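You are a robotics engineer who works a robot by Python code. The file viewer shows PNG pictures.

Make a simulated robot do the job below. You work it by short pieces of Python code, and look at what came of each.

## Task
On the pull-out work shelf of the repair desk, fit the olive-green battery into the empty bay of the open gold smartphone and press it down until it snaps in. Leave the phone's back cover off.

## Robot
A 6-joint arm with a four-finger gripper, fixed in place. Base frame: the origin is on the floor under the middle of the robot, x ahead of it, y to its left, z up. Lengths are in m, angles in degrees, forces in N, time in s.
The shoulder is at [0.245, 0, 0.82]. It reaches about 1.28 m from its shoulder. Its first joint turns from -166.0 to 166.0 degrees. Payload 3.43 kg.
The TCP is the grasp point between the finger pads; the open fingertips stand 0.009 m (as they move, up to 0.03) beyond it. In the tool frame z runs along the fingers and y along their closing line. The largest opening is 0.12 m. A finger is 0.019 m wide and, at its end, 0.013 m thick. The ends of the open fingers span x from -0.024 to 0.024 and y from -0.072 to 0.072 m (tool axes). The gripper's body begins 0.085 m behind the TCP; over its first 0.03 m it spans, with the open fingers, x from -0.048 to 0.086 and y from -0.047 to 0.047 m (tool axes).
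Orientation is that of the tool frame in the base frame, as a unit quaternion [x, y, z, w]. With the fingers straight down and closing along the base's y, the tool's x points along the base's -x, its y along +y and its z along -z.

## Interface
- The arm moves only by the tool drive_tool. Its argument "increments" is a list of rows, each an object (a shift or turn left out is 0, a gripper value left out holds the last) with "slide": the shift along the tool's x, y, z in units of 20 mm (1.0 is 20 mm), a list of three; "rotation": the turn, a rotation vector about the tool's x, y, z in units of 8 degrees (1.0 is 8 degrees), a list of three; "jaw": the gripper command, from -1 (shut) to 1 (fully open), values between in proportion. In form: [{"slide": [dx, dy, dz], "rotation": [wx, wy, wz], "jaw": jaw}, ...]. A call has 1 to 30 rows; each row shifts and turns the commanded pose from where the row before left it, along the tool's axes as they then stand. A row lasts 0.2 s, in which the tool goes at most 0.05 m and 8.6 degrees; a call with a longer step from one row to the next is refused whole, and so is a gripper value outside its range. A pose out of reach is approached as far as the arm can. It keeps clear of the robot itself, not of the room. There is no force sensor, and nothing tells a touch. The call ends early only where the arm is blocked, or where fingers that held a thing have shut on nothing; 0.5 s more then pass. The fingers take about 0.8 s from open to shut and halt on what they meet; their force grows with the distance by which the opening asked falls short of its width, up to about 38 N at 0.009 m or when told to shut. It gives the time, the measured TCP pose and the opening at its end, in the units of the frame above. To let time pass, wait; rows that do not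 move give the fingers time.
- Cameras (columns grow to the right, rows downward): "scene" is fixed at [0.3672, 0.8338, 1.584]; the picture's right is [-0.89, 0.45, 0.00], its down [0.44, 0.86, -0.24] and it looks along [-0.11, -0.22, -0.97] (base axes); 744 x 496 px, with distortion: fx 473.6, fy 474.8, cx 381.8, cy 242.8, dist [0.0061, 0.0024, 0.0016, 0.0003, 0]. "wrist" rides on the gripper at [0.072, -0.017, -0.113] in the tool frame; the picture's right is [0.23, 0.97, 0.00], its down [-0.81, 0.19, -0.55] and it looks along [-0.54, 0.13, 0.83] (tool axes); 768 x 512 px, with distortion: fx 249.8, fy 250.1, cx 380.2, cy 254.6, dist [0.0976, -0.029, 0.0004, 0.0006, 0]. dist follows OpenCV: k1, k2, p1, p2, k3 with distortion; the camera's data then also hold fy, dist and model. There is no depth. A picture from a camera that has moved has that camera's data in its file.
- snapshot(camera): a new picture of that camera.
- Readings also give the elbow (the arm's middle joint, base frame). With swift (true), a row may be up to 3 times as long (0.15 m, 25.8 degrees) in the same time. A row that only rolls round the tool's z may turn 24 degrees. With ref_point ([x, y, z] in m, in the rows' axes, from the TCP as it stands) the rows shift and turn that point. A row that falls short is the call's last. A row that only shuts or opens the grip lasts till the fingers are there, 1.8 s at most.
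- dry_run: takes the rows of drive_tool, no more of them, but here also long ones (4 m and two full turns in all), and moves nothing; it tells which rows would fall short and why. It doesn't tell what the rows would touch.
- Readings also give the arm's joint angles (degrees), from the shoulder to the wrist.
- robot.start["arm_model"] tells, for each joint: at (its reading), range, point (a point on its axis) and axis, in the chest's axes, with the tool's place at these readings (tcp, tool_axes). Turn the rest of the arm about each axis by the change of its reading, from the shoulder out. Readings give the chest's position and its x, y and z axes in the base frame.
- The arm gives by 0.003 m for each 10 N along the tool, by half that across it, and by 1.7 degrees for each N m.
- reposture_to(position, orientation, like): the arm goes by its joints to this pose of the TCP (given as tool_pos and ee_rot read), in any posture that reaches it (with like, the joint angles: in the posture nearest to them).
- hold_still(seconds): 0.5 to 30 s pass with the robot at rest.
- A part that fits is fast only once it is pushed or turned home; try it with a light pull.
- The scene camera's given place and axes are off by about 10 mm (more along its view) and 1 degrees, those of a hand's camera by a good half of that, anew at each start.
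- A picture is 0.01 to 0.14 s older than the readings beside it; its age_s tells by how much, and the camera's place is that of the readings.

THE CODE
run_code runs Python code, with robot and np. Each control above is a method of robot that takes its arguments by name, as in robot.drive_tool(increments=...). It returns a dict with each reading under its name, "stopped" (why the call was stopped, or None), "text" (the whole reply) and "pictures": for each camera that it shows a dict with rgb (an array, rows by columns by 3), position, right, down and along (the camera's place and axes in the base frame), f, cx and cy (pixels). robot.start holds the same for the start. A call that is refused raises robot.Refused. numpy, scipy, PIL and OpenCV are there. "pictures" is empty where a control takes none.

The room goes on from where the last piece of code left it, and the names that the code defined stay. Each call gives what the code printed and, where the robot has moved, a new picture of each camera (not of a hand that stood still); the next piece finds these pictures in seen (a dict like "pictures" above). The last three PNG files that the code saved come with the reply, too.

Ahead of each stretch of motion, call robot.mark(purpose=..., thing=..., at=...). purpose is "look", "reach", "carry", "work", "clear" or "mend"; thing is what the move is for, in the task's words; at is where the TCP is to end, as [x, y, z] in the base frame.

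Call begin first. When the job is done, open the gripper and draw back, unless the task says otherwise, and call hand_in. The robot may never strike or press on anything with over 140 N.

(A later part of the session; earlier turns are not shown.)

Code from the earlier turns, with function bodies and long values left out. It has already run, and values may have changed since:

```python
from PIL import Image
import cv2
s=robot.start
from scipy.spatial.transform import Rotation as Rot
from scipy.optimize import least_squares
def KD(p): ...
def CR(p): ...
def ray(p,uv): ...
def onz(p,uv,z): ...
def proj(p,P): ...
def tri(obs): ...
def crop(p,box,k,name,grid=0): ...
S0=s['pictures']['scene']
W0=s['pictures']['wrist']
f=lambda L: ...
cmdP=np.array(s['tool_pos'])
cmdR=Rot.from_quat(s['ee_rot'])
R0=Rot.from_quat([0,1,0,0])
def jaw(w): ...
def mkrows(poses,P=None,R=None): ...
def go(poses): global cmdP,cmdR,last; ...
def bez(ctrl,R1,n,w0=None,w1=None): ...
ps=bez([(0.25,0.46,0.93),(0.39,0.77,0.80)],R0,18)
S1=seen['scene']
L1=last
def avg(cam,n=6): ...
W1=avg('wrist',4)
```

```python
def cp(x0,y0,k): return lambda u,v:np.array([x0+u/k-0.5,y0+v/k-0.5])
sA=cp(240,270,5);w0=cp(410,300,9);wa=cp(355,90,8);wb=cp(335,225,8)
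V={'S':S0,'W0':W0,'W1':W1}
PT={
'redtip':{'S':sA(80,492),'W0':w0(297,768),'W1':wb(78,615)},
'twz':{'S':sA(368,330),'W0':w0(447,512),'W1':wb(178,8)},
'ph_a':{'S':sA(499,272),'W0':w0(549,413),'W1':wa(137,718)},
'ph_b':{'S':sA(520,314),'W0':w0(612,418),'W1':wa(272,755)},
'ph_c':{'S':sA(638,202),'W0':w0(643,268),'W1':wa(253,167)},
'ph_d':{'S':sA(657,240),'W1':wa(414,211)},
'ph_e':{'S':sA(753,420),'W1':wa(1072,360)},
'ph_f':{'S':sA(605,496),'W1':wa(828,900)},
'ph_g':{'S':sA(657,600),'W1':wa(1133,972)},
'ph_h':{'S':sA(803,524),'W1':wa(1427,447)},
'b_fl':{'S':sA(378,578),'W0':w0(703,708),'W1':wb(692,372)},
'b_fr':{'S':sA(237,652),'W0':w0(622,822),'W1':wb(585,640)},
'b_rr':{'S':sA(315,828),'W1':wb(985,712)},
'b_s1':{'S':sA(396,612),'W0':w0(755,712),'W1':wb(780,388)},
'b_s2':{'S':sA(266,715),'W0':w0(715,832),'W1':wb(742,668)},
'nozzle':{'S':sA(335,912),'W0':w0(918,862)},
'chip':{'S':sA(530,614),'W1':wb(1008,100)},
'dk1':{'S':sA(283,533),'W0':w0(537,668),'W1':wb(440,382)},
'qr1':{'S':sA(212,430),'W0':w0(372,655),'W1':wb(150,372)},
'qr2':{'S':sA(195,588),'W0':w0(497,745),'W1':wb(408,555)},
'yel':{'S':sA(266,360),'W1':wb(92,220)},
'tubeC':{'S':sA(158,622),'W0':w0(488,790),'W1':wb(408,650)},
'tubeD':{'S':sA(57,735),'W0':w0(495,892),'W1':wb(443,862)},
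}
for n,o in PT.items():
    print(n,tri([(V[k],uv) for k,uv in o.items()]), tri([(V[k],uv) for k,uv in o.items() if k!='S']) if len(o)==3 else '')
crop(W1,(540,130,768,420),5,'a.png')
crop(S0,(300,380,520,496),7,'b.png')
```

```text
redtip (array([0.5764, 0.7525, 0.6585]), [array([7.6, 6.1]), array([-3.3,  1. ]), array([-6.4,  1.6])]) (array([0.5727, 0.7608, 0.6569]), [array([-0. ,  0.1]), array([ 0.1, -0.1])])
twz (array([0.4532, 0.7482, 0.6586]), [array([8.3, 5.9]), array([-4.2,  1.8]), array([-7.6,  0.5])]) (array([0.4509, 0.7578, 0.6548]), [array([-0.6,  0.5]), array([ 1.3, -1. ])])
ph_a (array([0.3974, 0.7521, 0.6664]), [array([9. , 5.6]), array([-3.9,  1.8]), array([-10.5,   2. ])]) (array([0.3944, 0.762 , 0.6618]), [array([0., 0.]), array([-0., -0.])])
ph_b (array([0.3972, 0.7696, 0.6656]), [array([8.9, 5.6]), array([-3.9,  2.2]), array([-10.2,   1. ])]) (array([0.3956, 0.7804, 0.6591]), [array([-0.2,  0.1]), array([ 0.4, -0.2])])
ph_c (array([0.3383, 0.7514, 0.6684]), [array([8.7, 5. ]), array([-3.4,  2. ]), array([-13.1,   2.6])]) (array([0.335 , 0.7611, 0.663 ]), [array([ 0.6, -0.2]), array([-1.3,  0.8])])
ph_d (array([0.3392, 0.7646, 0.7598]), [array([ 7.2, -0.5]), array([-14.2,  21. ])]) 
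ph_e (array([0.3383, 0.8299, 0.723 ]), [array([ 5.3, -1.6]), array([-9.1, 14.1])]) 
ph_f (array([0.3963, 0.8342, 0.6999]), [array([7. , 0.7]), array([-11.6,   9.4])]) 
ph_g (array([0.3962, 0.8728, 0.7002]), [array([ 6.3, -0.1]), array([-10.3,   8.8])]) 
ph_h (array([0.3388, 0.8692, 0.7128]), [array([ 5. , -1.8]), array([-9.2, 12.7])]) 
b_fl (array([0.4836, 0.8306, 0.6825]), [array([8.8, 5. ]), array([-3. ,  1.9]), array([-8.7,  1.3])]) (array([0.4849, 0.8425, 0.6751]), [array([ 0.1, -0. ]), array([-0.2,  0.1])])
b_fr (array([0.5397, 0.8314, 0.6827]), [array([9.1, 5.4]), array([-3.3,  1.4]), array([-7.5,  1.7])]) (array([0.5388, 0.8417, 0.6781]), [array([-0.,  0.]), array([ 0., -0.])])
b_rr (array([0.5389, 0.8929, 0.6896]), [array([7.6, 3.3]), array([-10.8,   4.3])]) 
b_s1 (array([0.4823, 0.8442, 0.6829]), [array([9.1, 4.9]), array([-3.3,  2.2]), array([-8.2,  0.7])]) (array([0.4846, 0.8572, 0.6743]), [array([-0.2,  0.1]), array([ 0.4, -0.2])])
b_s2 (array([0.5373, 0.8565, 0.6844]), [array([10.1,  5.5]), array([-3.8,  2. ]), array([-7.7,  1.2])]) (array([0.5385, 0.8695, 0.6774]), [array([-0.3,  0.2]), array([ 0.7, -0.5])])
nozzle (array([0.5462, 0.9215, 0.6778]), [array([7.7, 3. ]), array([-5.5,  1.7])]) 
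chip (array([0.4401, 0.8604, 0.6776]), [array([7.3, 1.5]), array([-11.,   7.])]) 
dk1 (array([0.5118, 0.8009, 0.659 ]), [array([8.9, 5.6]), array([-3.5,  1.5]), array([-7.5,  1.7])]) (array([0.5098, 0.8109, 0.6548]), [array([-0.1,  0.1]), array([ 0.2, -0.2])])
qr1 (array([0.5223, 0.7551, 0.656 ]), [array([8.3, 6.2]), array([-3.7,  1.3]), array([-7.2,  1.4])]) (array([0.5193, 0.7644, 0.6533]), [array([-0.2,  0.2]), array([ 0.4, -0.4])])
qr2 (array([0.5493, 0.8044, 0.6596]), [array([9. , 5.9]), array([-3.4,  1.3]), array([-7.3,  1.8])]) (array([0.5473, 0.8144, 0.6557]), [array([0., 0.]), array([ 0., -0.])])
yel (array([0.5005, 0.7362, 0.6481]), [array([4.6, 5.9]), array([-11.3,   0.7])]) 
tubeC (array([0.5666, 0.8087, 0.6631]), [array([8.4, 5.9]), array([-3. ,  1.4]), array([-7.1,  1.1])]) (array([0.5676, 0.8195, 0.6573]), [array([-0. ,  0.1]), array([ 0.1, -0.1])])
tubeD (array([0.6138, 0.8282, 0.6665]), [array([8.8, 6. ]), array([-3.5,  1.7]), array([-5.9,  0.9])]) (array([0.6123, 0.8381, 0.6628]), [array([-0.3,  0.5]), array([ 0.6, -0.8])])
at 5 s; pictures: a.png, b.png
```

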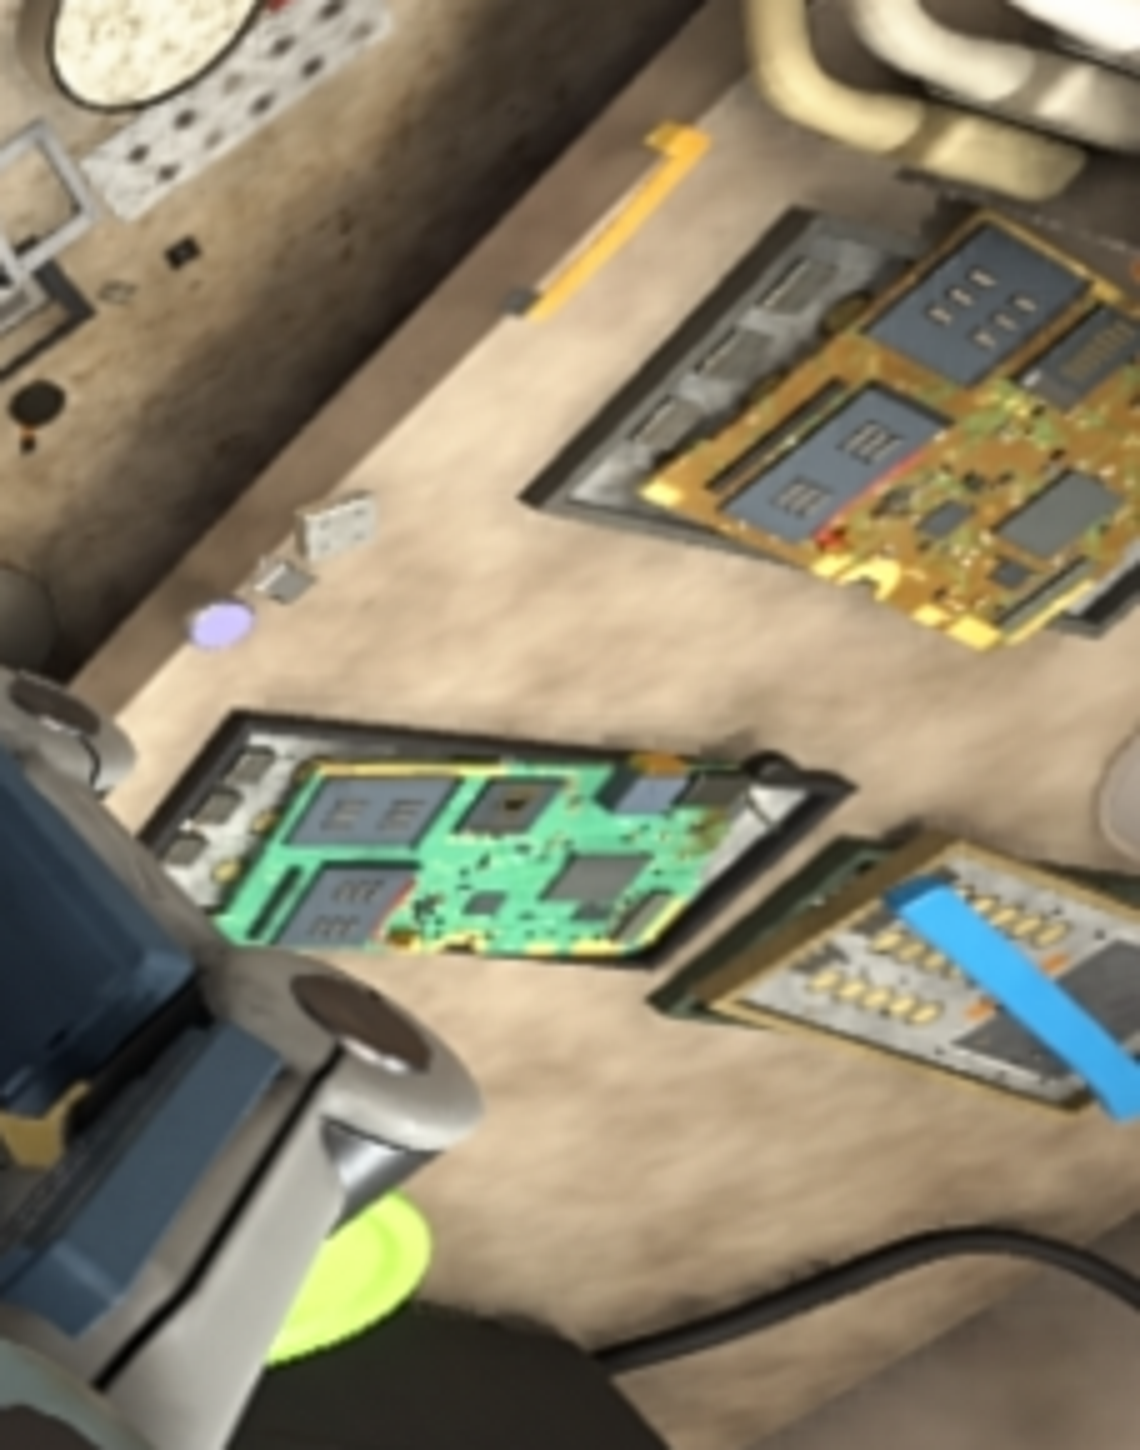

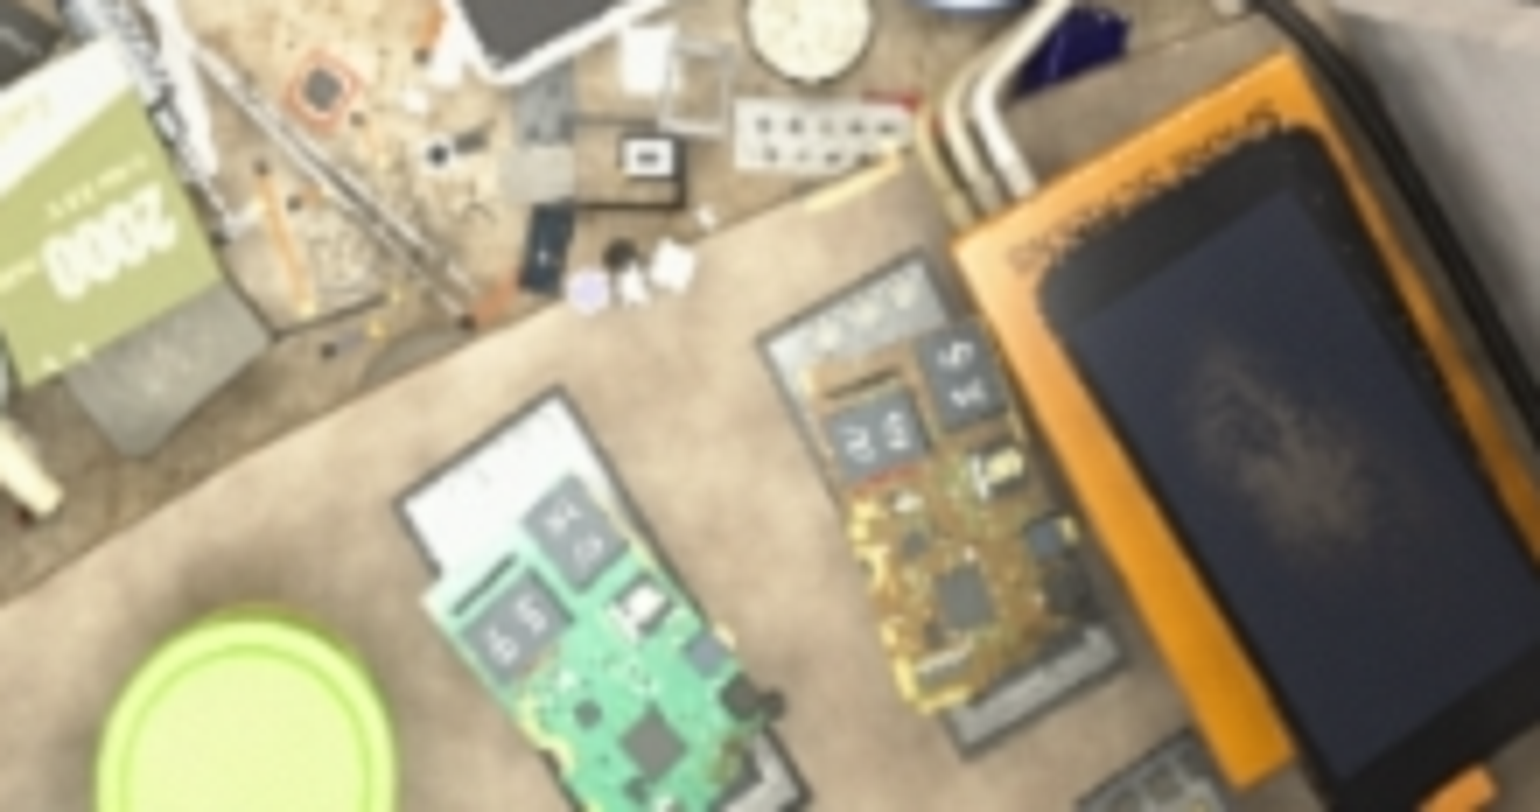

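```python
sB=cp(300,380,7);wc=cp(540,130,5)
PT.update({'lilac':{'S':sB(588,290),'W1':wc(221,624)},'dph1':{'S':sB(558,385),'W1':wc(243,714)},'dph2':{'S':sB(755,340),'W1':wc(532,503)},'flex':{'S':sB(808,208),'W1':wc(535,316)},
'spool':{'S':sA(988,483),'W1':np.array([614.5,52.])},'tin':{'S':sA(878,561),'W1':np.array([572,129.5])},'ring':{'S':sA(884,433),'W1':np.array([542,83.5])}})
def corr(p,x):
    q=dict(p);M=CR(p);u,_,vt=np.linalg.svd(M);M=u@vt
    q['position']=np.array(p['position'])+x[:3]@M
    M2=Rot.from_rotvec(x[3:6]).as_matrix()@M
    q['right'],q['down'],q['along']=M2
    return q
def BA(show=True):
    global VC,XP,xS,xW
    names=list(PT)
    X0=np.array([tri([(V[k],uv) for k,uv in PT[n].items()])[0] for n in names])
    ob={k:([i for i,n in enumerate(names) if k in PT[n]],np.array([PT[n][k] for n in names if k in PT[n]])) for k in V}
    def res(x):
        X=x[12:].reshape(-1,3);r=[x[:6]/[.01,.01,.02,.017,.017,.017],x[6:12]/[.004,.004,.006,.008,.008,.008]]
        for k,(ii,uv) in ob.items():
            if ii:r.append(((proj(corr(V[k],x[:6] if k[0]=='S' else x[6:12]),X[ii])-uv)/0.5).ravel())
        return np.concatenate(r)
    o=least_squares(res,np.r_[np.zeros(12),X0.ravel()],loss='soft_l1',x_scale=0.01,f_scale=2)
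    xS,xW=o.x[:6],o.x[6:12];XP=dict(zip(names,o.x[12:].reshape(-1,3)))
    sd=np.sqrt(np.diag(np.linalg.inv(o.jac.T@o.jac)))
    VC={k:corr(V[k],xS if k[0]=='S' else xW) for k in V}
    print('xS',xS,'xW',xW,'sd',sd[6:12],'rms',np.sqrt(np.mean(o.fun[12:]**2))*.5)
    if show:
        for i,n in enumerate(names):print(n,XP[n],np.round(1000*sd[12+3*i:15+3*i],1),round(max(np.abs(proj(VC[k],XP[n])-uv).max() for k,uv in PT[n].items()),1))
BA()
```

```text
xS [ 0.0027  0.0091 -0.0099  0.0066 -0.0232  0.0004] xW [-0.0013 -0.0005 -0.0006  0.0045 -0.0002  0.0003] sd [0.004  0.0039 0.0056 0.0039 0.0047 0.0051] rms 0.2537270075100939
redtip [0.5713 0.7599 0.6607] [5.2 4.2 6.4] 0.4
twz [0.4501 0.7557 0.66  ] [4.8 4.3 6.2] 0.9
ph_a [0.3944 0.7606 0.6651] [4.7 4.3 6. ] 0.3
ph_b [0.3951 0.7783 0.6635] [4.7 4.3 6.1] 0.4
ph_c [0.3349 0.7605 0.6656] [4.7 4.3 5.8] 1.0
ph_d [0.3344 0.7779 0.6718] [4.6 4.3 8. ] 0.5
ph_e [0.3328 0.854  0.6664] [4.6 4.4 6.8] 0.2
ph_f [0.396  0.8527 0.6689] [4.6 4.3 6.6] 0.3
ph_g [0.3963 0.8944 0.6701] [4.6 4.4 6.5] 0.8
ph_h [0.333  0.8964 0.6669] [4.6 4.5 6.6] 0.5
b_fl [0.4827 0.8401 0.6797] [4.8 4.2 6.3] 0.4
b_fr [0.5384 0.8402 0.6811] [5.  4.2 6.4] 0.4
b_rr [0.5381 0.9081 0.6813] [5.1 4.3 6.5] 0.4
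b_s1 [0.4822 0.8539 0.6798] [4.8 4.2 6.4] 0.4
b_s2 [0.5371 0.8659 0.6822] [5.1 4.2 6.5] 0.8
nozzle [0.5449 0.9367 0.6757] [5.2 4.4 6.9] 0.2
chip [0.4402 0.8783 0.6561] [4.8 4.4 6.7] 0.1
dk1 [0.5096 0.8093 0.658 ] [5.  4.2 6.4] 0.2
qr1 [0.5182 0.7627 0.6575] [5.  4.2 6.3] 0.1
qr2 [0.5467 0.8127 0.6591] [5.1 4.2 6.5] 0.3
yel [0.4885 0.7489 0.6616] [5.  4.3 6.6] 0.1
tubeC [0.5638 0.8169 0.6633] [5.2 4.2 6.5] 0.4
tubeD [0.6115 0.836  0.667 ] [5.5 4.2 6.6] 0.4
lilac [0.3974 0.9471 0.7322] [4.5 4.5 6. ] 0.0
dph1 [0.4134 0.9631 0.7321] [4.5 4.5 6.1] 0.2
dph2 [0.3668 0.9758 0.733 ] [4.4 4.6 6.1] 0.2
flex [0.3414 0.9553 0.7306] [4.5 4.6 6.1] 0.4
spool [0.2646 0.9147 0.6712] [4.7 4.7 6.6] 0.2
tin [0.3151 0.9208 0.6675] [4.6 4.6 6.6] 0.0
ring [0.2905 0.8813 0.6588] [4.6 4.6 6.8] 0.1
at 5 s; pictures: none, as the robot has not moved
```

```python
def toolcam(p,L):
    R=Rot.from_quat(L['ee_rot']).inv();q=dict(p)
    q['position']=R.apply(p['position']-np.array(L['tool_pos']))
    for k in('right','down','along'):q[k]=R.apply(p[k])
    return q
def onpl(p,uv,ax,val):
    d=ray(p,uv);o=np.array(p['position'])
    return o+d*((val-o[ax])/d[...,ax])[...,None]
T1=toolcam(VC['W1'],L1);print({k:T1[k] for k in('position','right','down','along')})
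print(onpl(T1,[(253,391),(554,429),(138,250),(613,336),(212,202),(548,271)],0,0.026))
crop(W1,(80,165,310,420),5,'a.png');crop(W1,(450,220,650,460),5,'b.png')
```

```text
{'position': array([ 0.0721, -0.0173, -0.1147]), 'right': array([0.2289, 0.9735, 0.    ]), 'down': array([-0.8088,  0.1902, -0.5566]), 'along': array([-0.5418,  0.1274,  0.8308])}
[[ 0.026  -0.028  -0.0916]
 [ 0.026   0.027  -0.0914]
 [ 0.026  -0.0653 -0.0622]
 [ 0.026   0.0638 -0.063 ]
 [ 0.026  -0.0649 -0.0321]
 [ 0.026   0.0624 -0.0323]]
at 5 s; pictures: a.png, b.png
```

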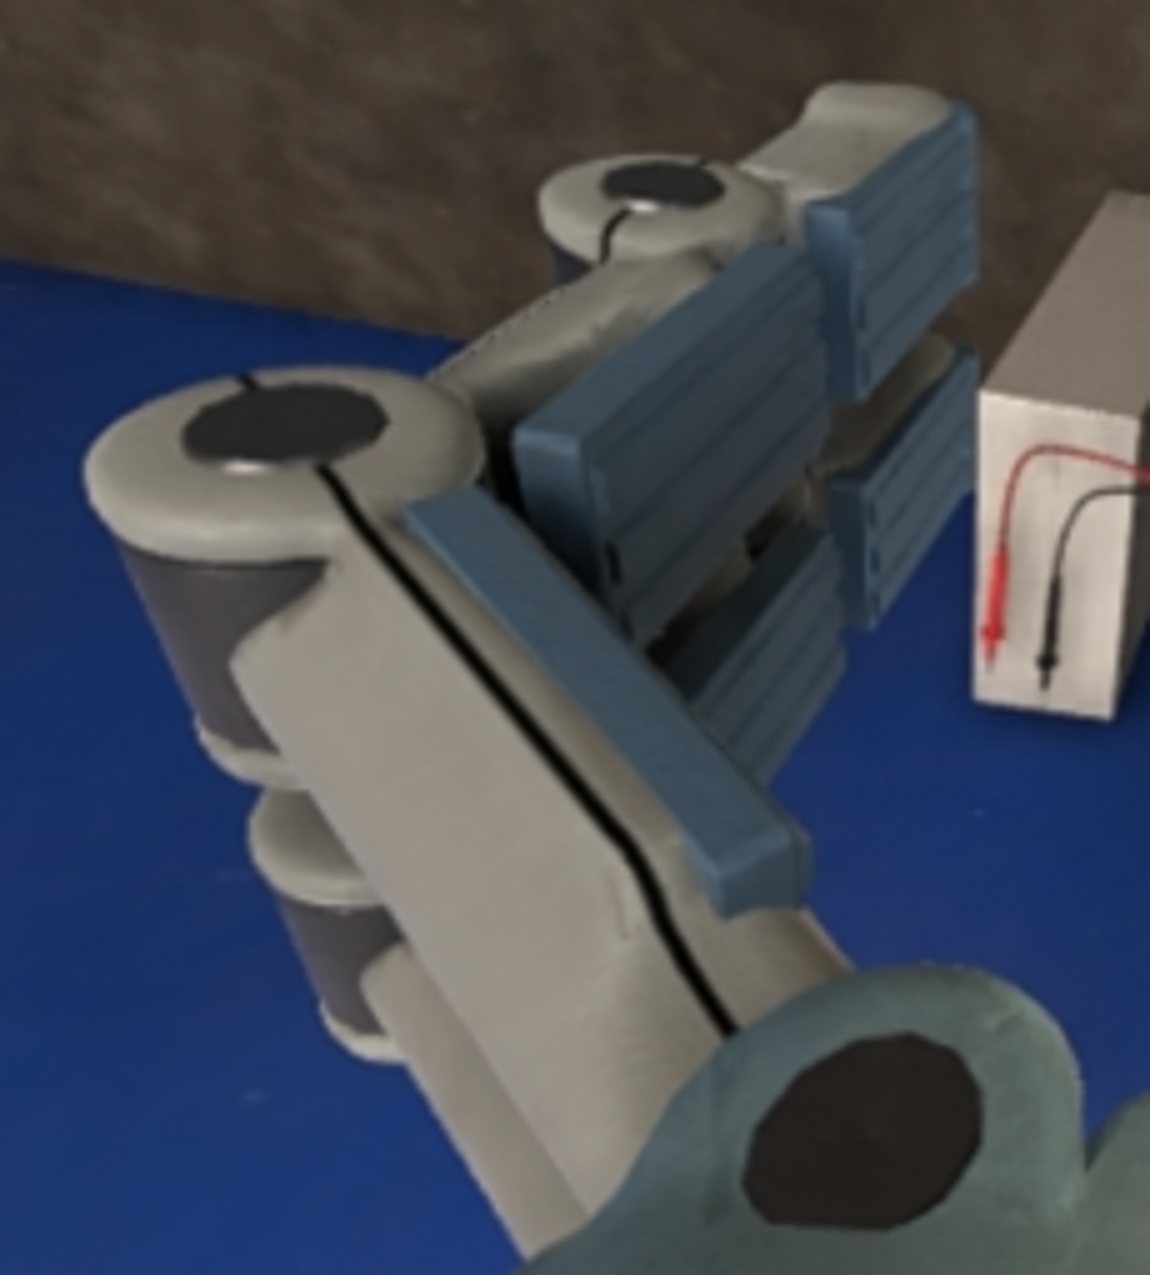

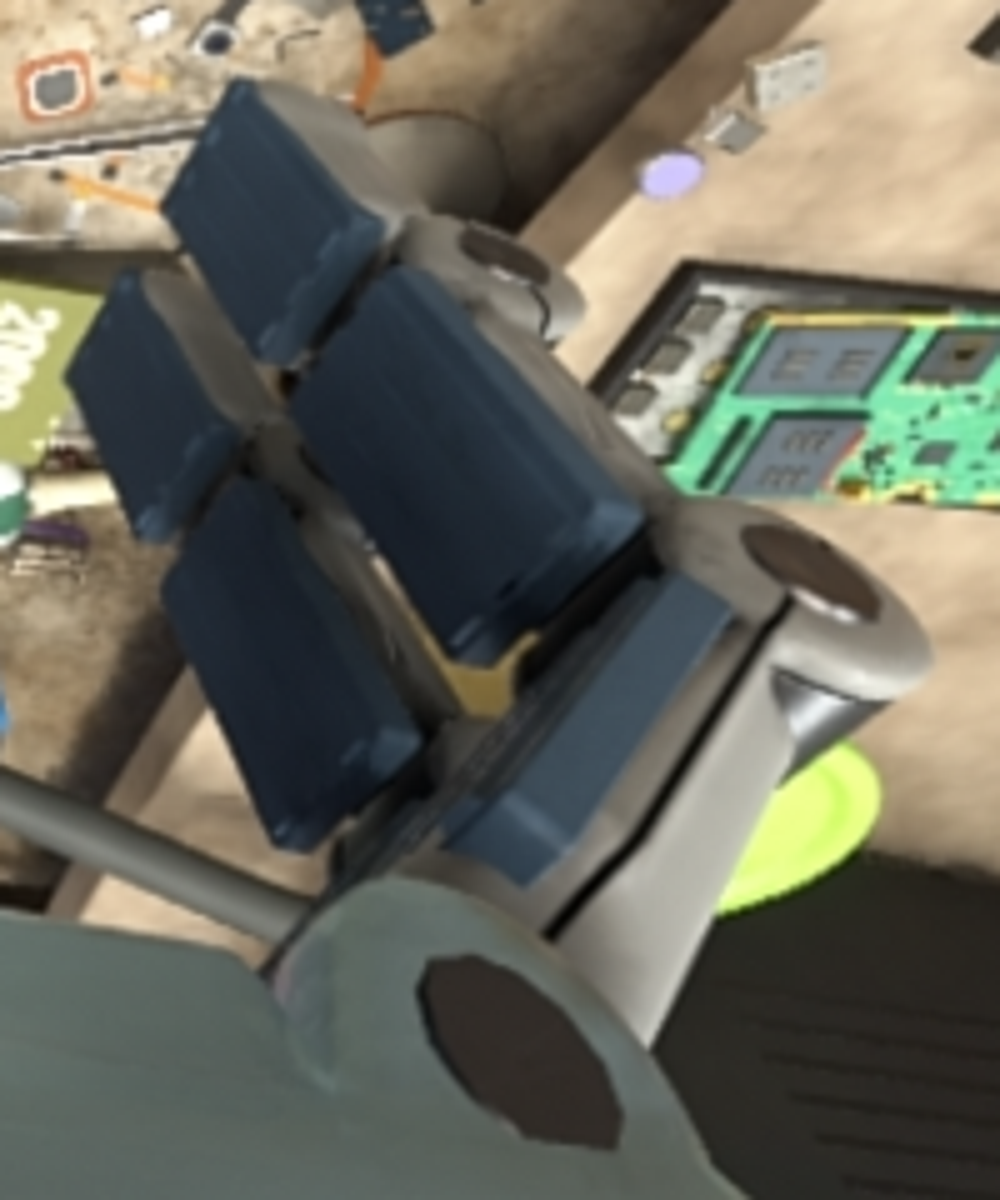

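```python
fl=cp(80,165,5);fr=cp(450,220,5)
print(onpl(T1,[fl(972,108),fl(977,280),fl(973,348),fl(975,480)],1,-0.0598))
print(onpl(T1,[fr(236,80),fr(162,208),fr(120,272),fr(66,378)],1,0.0598))
hw=np.array([(326,275),(320,300),(330,325),(360,345),(400,363),(450,381),(505,403)],float)
hw=np.concatenate([np.linspace(a,b,30) for a,b in zip(hw,hw[1:])])
for uv in [(232,367),(247,390),(260,412),(270,440),(275,468),(280,492)]:
    zs=np.arange(.6,.9,.002);d=[np.linalg.norm(hw-proj(VC['W1'],onz(VC['S'],uv,z)),axis=1).min() for z in zs]
    print(onz(VC['S'],uv,zs[np.argmin(d)]),min(d))
print('jar',onz(VC['S'],[sB(245,760),sB(180,625)],0.76))
crop(S1,(190,150,410,400),5,'a.png')
```

```text
[[ 0.0179 -0.0598  0.0116]
 [-0.0022 -0.0598  0.0126]
 [-0.0103 -0.0598  0.0113]
 [-0.0296 -0.0598  0.012 ]]
[[ 0.02    0.0598  0.0059]
 [ 0.0025  0.0598  0.0059]
 [-0.008   0.0598  0.0068]
 [-0.0248  0.0598  0.0058]]
[0.6113 0.7384 0.654 ] 0.4461690368531813
[0.5872 0.7933 0.716 ] 0.6396876594639614
[0.5759 0.8374 0.74  ] 0.59428390972324
[0.5765 0.8849 0.75  ] 0.751193551174363
[0.586  0.9272 0.752 ] 0.7037899526118754
[0.5922 0.9625 0.756 ] 0.5650983162145993
jar [[0.512  0.997  0.76  ]
 [0.513  0.9647 0.76  ]]
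at 5 s; pictures: a.png
```

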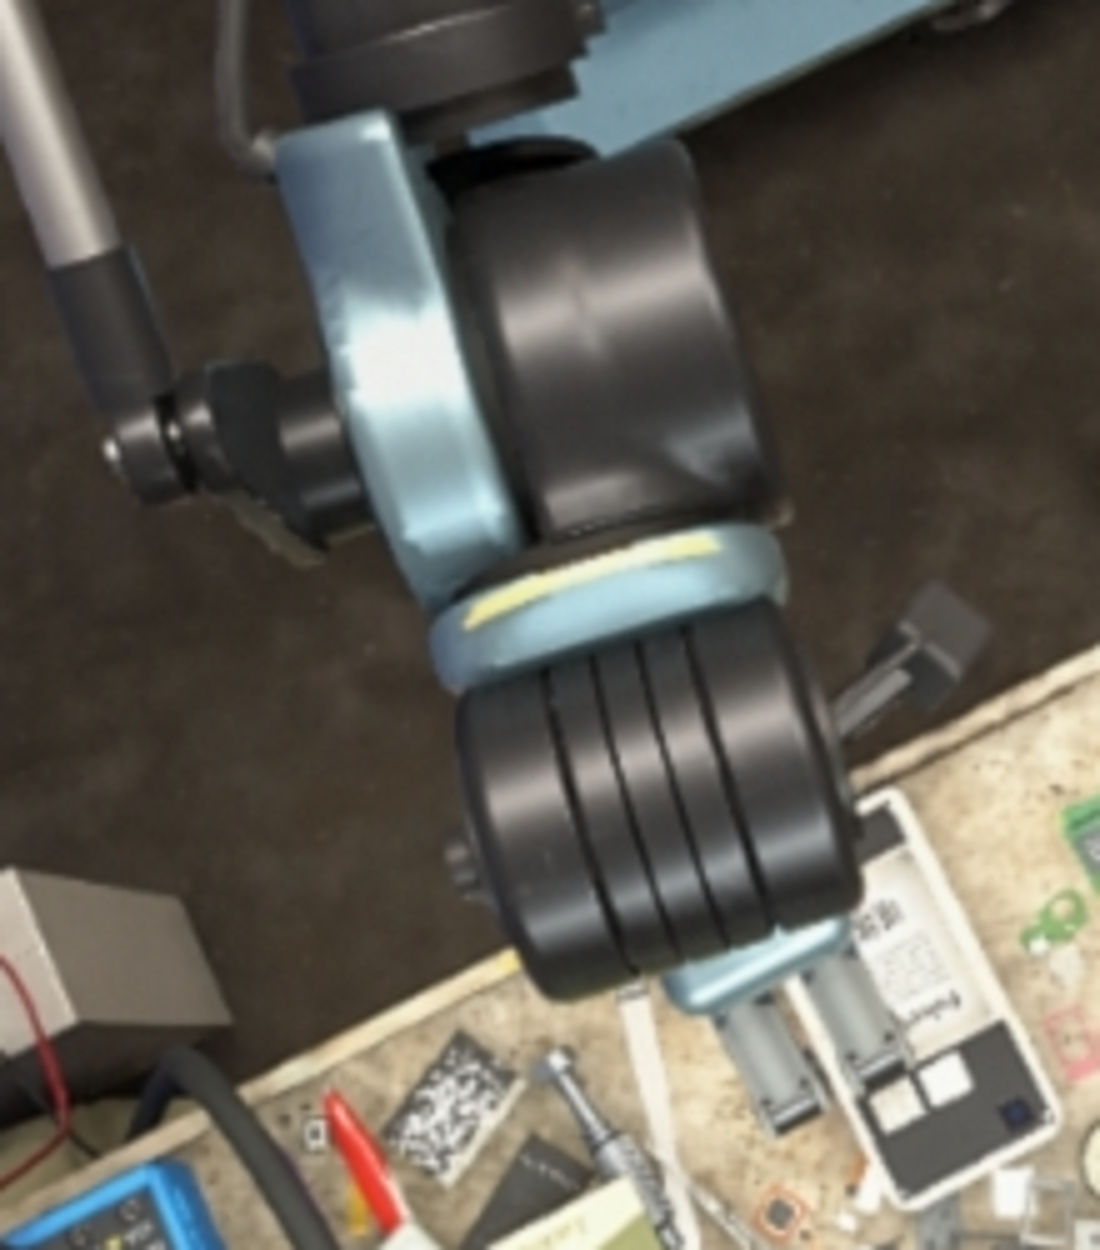

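```python
robot.mark(purpose='reach',thing='olive-green battery',at=[0.509,0.871,0.755])
L2=go(bez([(0.50,0.865,0.80),(0.509,0.871,0.755)],R0,10,0.11,0.086))
W2=avg('wrist',4)
crop(W2,(230,130,560,370),5,'a.png')
```

```text
clock: 7.3
tool_pos: [0.5091, 0.8706, 0.7558]
ee_rot: [-0.001, 1.0, 0.001, -0.001]
gripper_width: 0.0847
joint angles: [-73.9, 50.3, 0.0, 107.4, -0.6, 89.6, 73.8]
elbow: [0.3503, 0.3693, 1.1392]
joints allow a turn about the tool's z of: [90.0, -240.0]
chest position: [0.256, -0.0001, 0.8161]
chest axes: [[0.9999, 0.0, -0.0133], [0.0, 1.0, -0.0001], [0.0133, 0.0001, 0.9999]]
stopped None cmd [0.509 0.871 0.755] err mm [ 0.1 -0.4  0.8] rot err [0.1146 0.1146 0.1146]
[array([0.4377, 0.8519, 0.8698]), array([0.4377, 0.8519, 0.8698])] taken
at 7 s; pictures: scene, wrist, a.png
```

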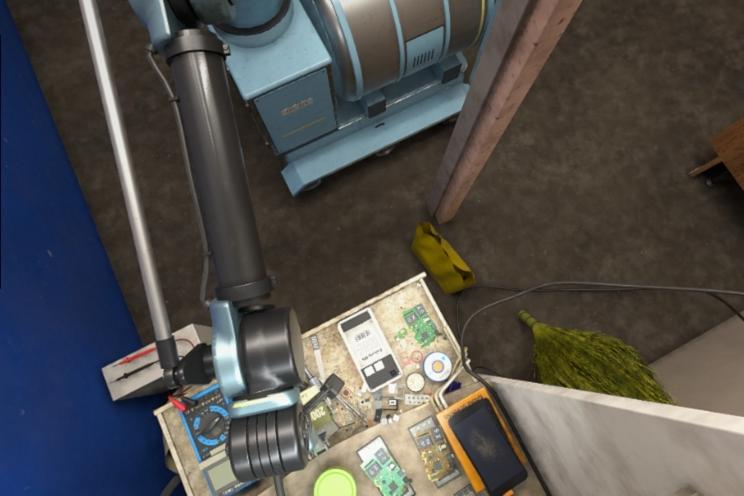

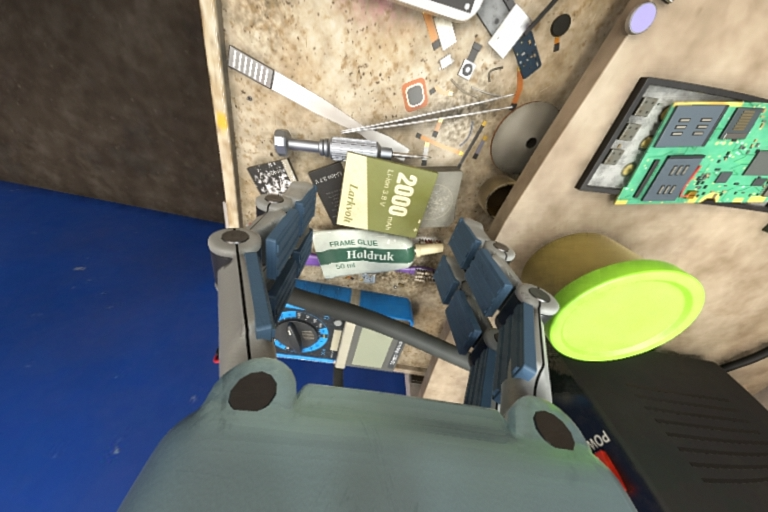

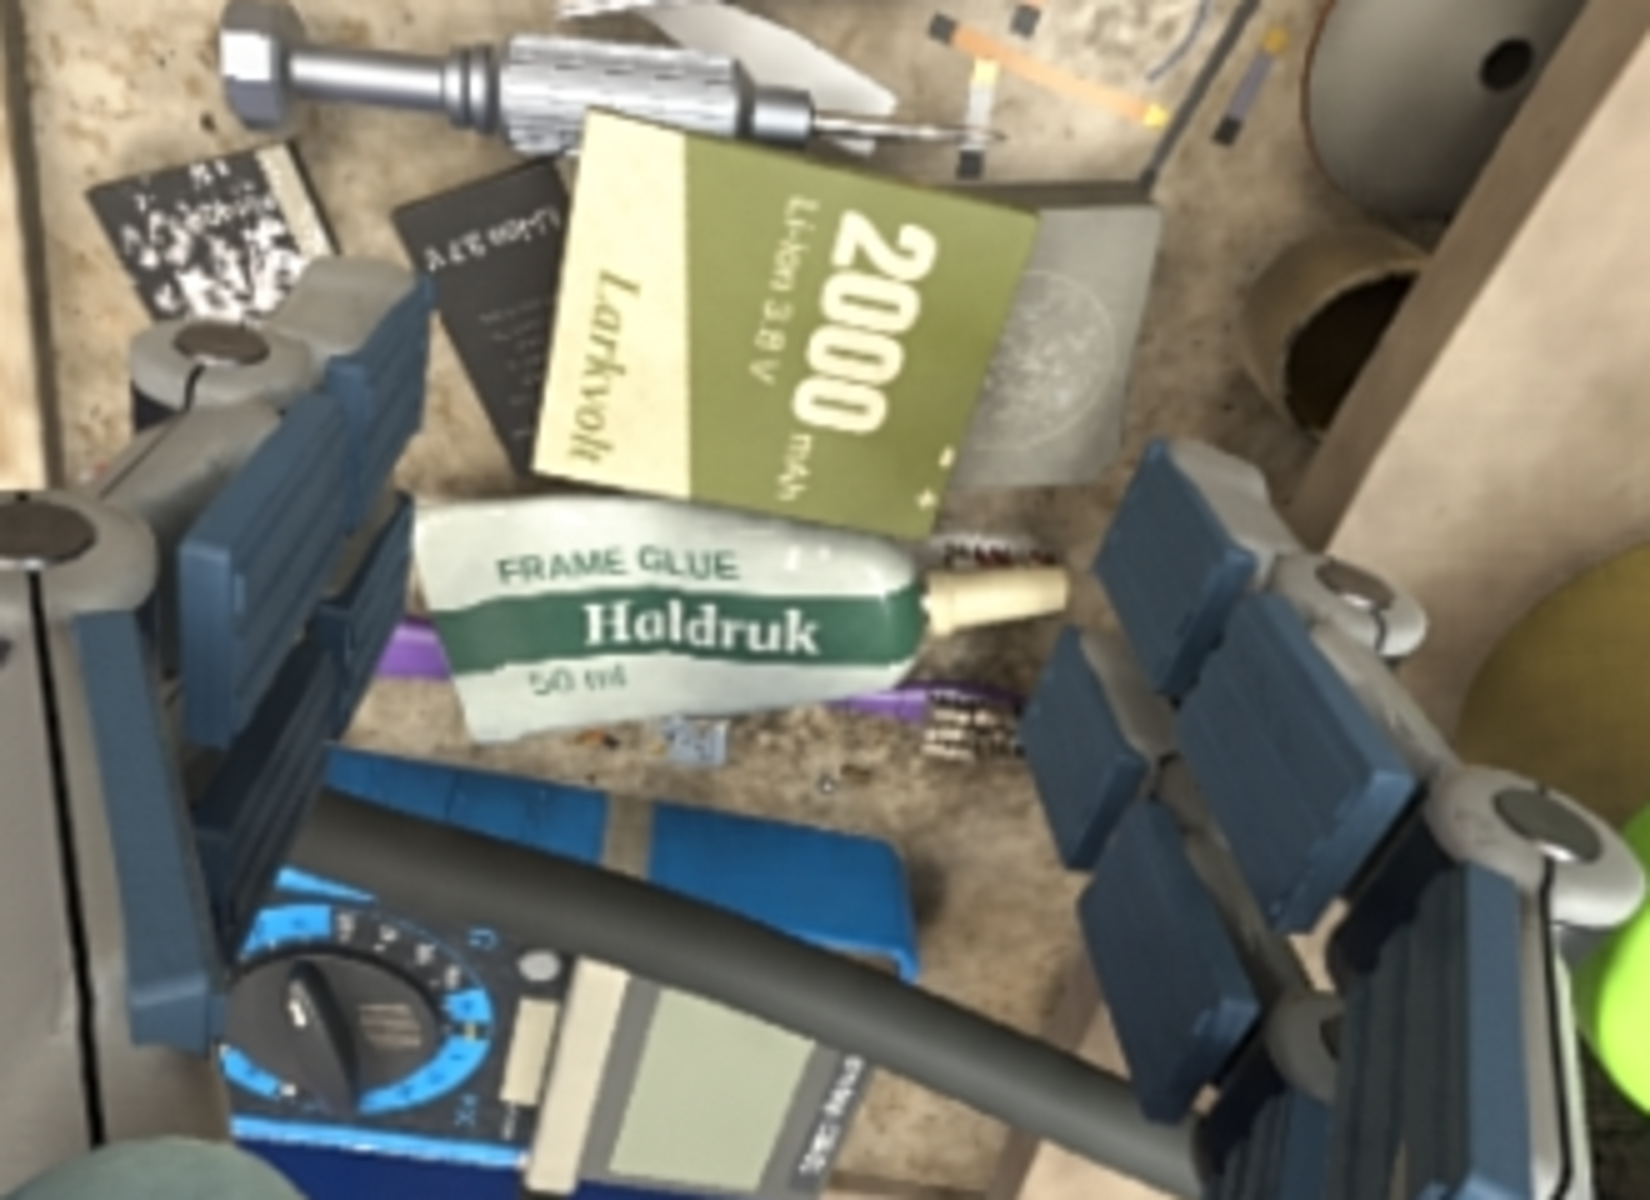

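```python
V['W2']=W2;S2=seen['scene']
crop(W2,(270,170,350,280),12,'a.png');crop(W2,(420,205,500,315),12,'b.png');crop(W2,(380,0,680,170),5,'c.png')
for k in('W0','W1','W2'):print(CR(V[k]))
```

```text
[[-0.2313  0.9729  0.0005]
 [ 0.8107  0.1925  0.553 ]
 [ 0.5379  0.1283 -0.8332]]
[[-0.2285  0.9736  0.0024]
 [ 0.8124  0.1893  0.5516]
 [ 0.5365  0.128  -0.8341]]
[[-0.2304  0.9731  0.0036]
 [ 0.8125  0.1903  0.5511]
 [ 0.5356  0.1299 -0.8344]]
at 7 s; pictures: a.png, b.png, c.png
```

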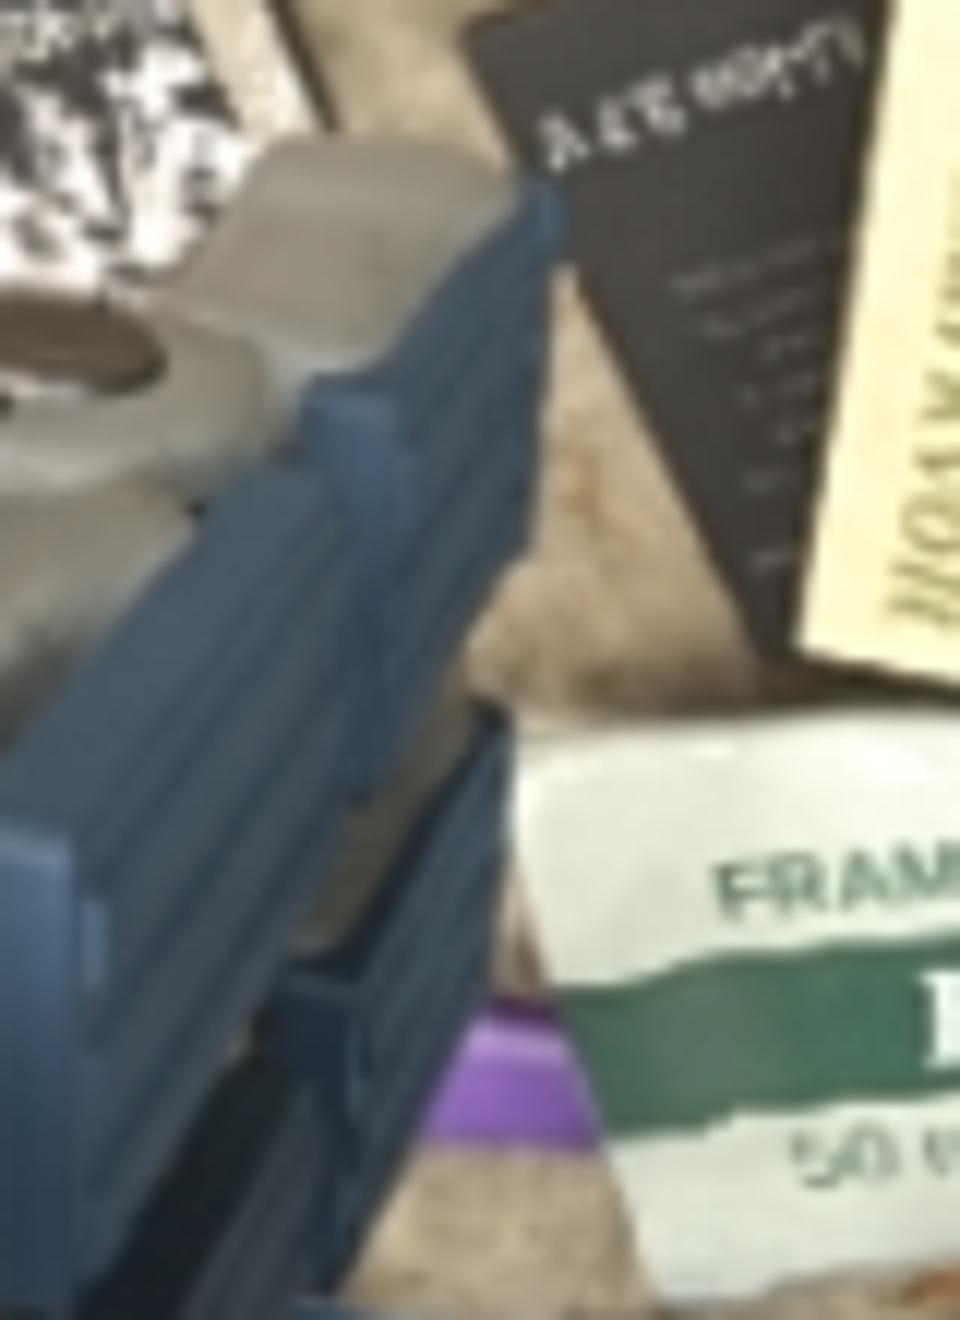

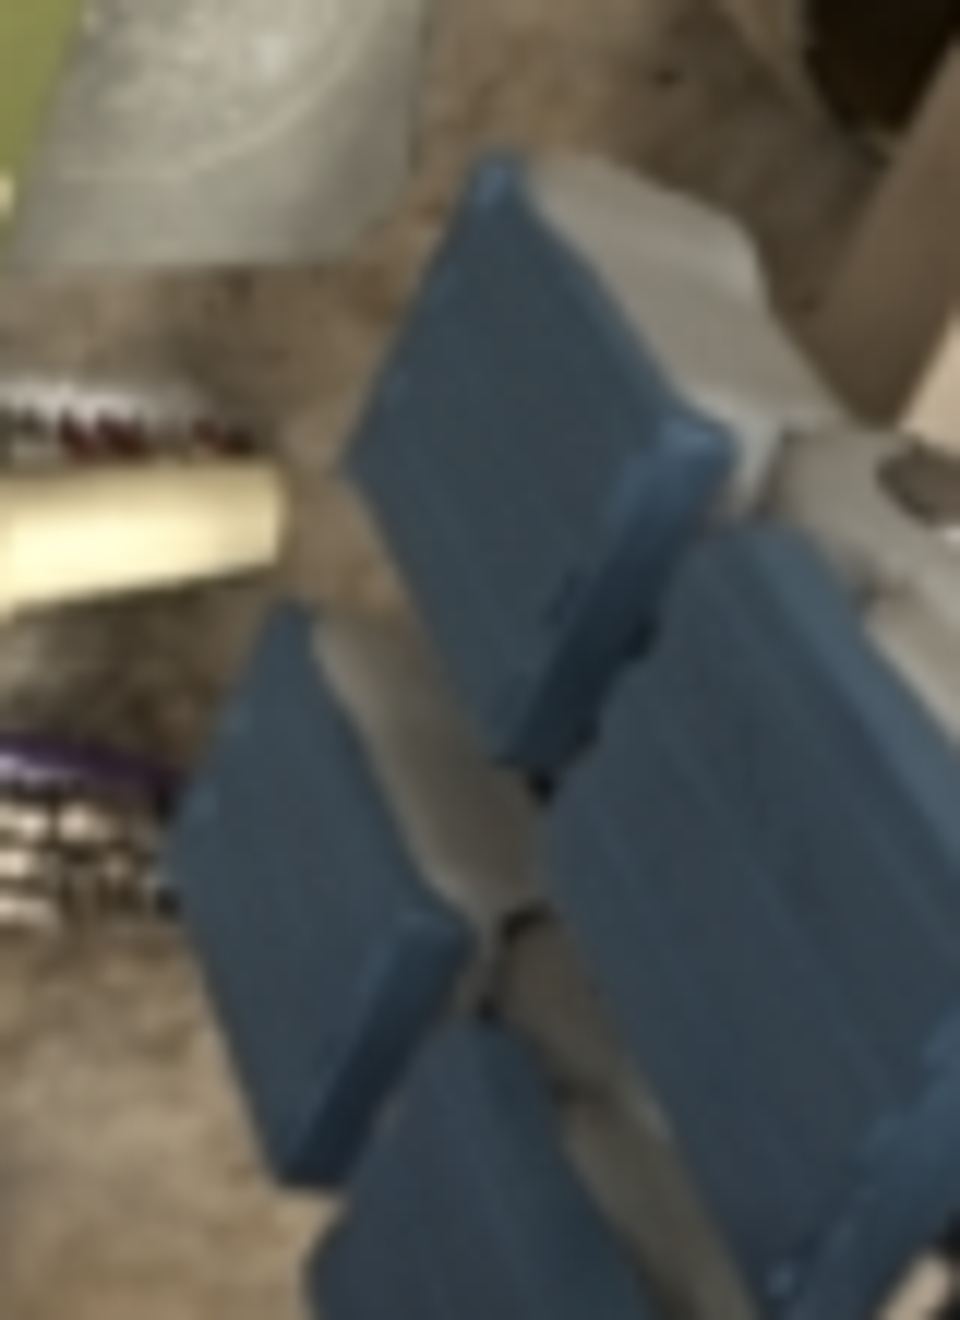

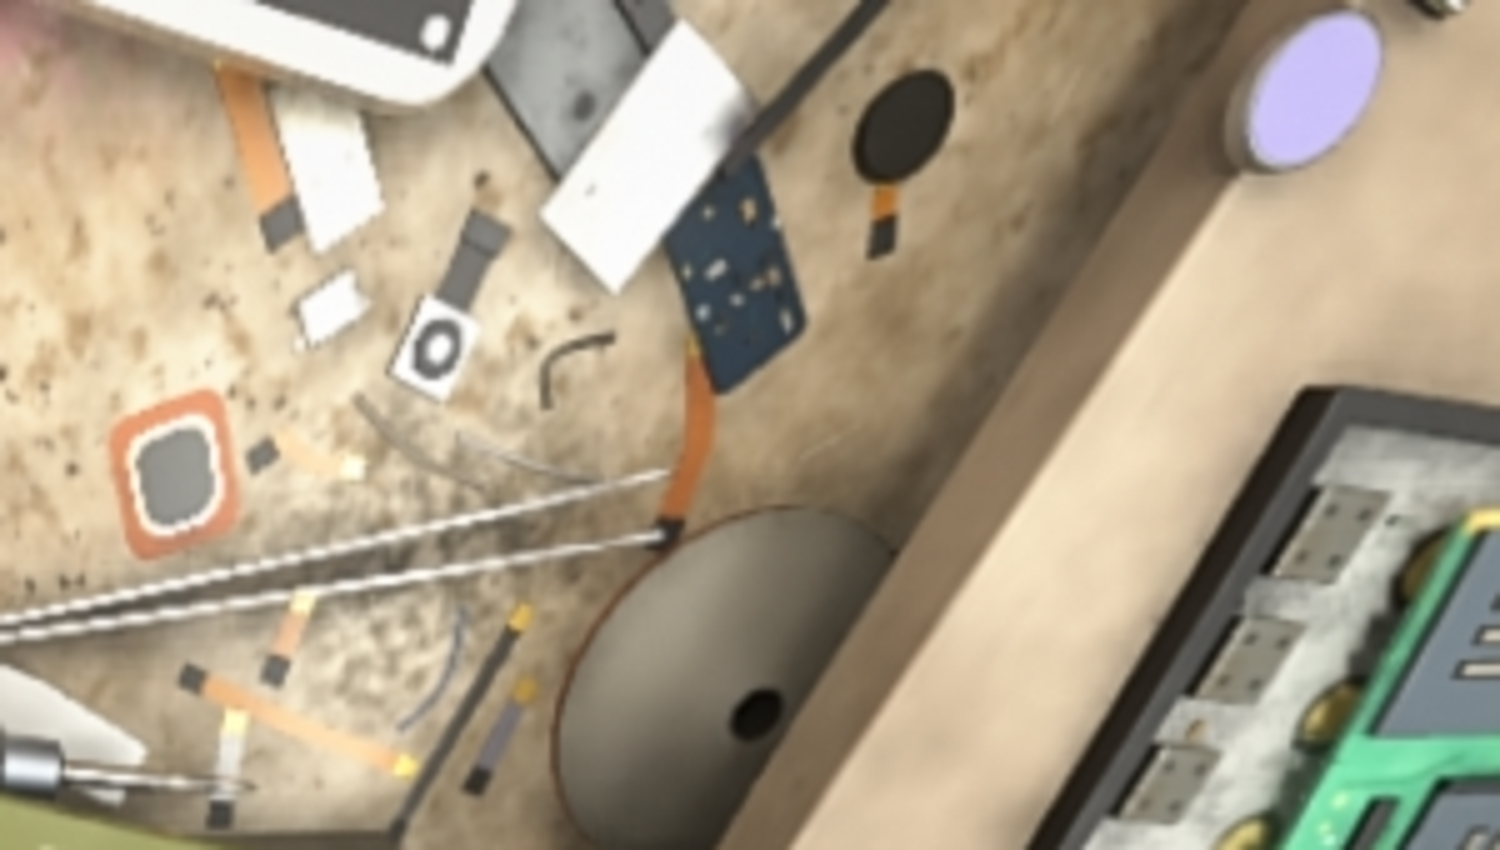

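```python
LL={'W0':s,'W1':L1,'W2':L2}
for k in LL:
    t=toolcam(V[k],LL[k]);print(k,t['position'],t['right'],t['along'])
w2=cp(230,130,5);w2c=cp(380,0,5)
for n,uv in {'b_fl':w2(588,111),'b_fr':w2(531,468),'b_rr':w2(930,540),'b_s1':w2(686,136),'b_s2':w2(691,498),'chip':w2c(175,474),'dk1':w2(392,217),'qr1':w2(88,192),'lilac':w2c(1314,90),'dph1':w2c(1336,392),'ph_g':w2c(450,64),'tubeC':w2(413,510),'tubeD':w2(476,745),'nozzle':w2(1068,590),'twz':np.array([228.8,55])}.items():PT[n]['W2']=uv
PT['b_rl']={'S':sA(460,745),'W2':w2(1040,216)}
PT['tin1']={'S':sB(272,338),'W2':w2(1160,205)}
PT['tin2']={'S':sB(135,460),'W2':w2(1113,482)}
PT['plus']={'W1':wb(985,668),'W2':w2(925,498)}
BA(False)
def ortho(p,x0,x1,y0,y1,z,res):
    xs=np.arange(x0,x1,res);ys=np.arange(y0,y1,res)
    X,Y=np.meshgrid(xs,ys,indexing='ij')
    uv=proj(p,np.stack([X,Y,np.full_like(X,z)],-1)).astype(np.float32)
    return cv2.remap(p['rgb'],uv[...,0],uv[...,1],cv2.INTER_CUBIC)
O=[ortho(VC[k],.38,.60,.74,.97,.657,.0004) for k in('S','W1','W2')]
Image.fromarray(np.hstack(O)).save('a.png')
for n in XP:
    if n[0]=='b' or n[:3] in('tin','ph_','chi','qr1'):print(n,XP[n],round(max(np.abs(proj(VC[k],XP[n])-uv).max() for k,uv in PT[n].items()),1))
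```

```text
W0 [ 0.071  -0.0189 -0.1149] [0.2313 0.9729 0.0019] [-0.5396  0.1266  0.8324]
W1 [ 0.0716 -0.0159 -0.1145] [0.2285 0.9736 0.    ] [-0.5382  0.1263  0.8333]
W2 [ 0.0717 -0.0183 -0.1139] [ 0.2285  0.9736 -0.0012] [-0.5375  0.1272  0.8336]
xS [ 0.0049  0.0108  0.0015  0.0069 -0.0187 -0.0021] xW [-0.0015  0.0005  0.0001  0.0088  0.0014  0.002 ] sd [0.004  0.0039 0.0056 0.0034 0.0042 0.0052] rms 0.36948456180813244
ph_a [0.396  0.7602 0.6677] 0.4
ph_b [0.3967 0.7778 0.6663] 0.6
ph_c [0.3372 0.7602 0.6677] 1.2
ph_d [0.3365 0.7773 0.6757] 0.5
ph_e [0.335  0.8522 0.6704] 0.2
ph_f [0.3971 0.8508 0.6733] 0.2
ph_g [0.3986 0.8927 0.6715] 1.1
ph_h [0.3351 0.8939 0.6709] 0.6
b_fl [0.4817 0.8378 0.685 ] 0.7
b_fr [0.5368 0.8375 0.6867] 0.7
b_rr [0.5356 0.9048 0.6863] 1.0
b_s1 [0.4817 0.8515 0.6845] 0.4
b_s2 [0.536  0.8635 0.687 ] 0.7
chip [0.4406 0.8757 0.661 ] 0.2
qr1 [0.518  0.7618 0.6624] 0.6
tin [0.3175 0.9179 0.6713] 0.2
b_rl [0.4805 0.9032 0.6857] 0.2
tin1 [0.4779 0.9238 0.6734] 0.1
tin2 [0.5206 0.9329 0.6796] 0.3
at 7 s; pictures: a.png
```

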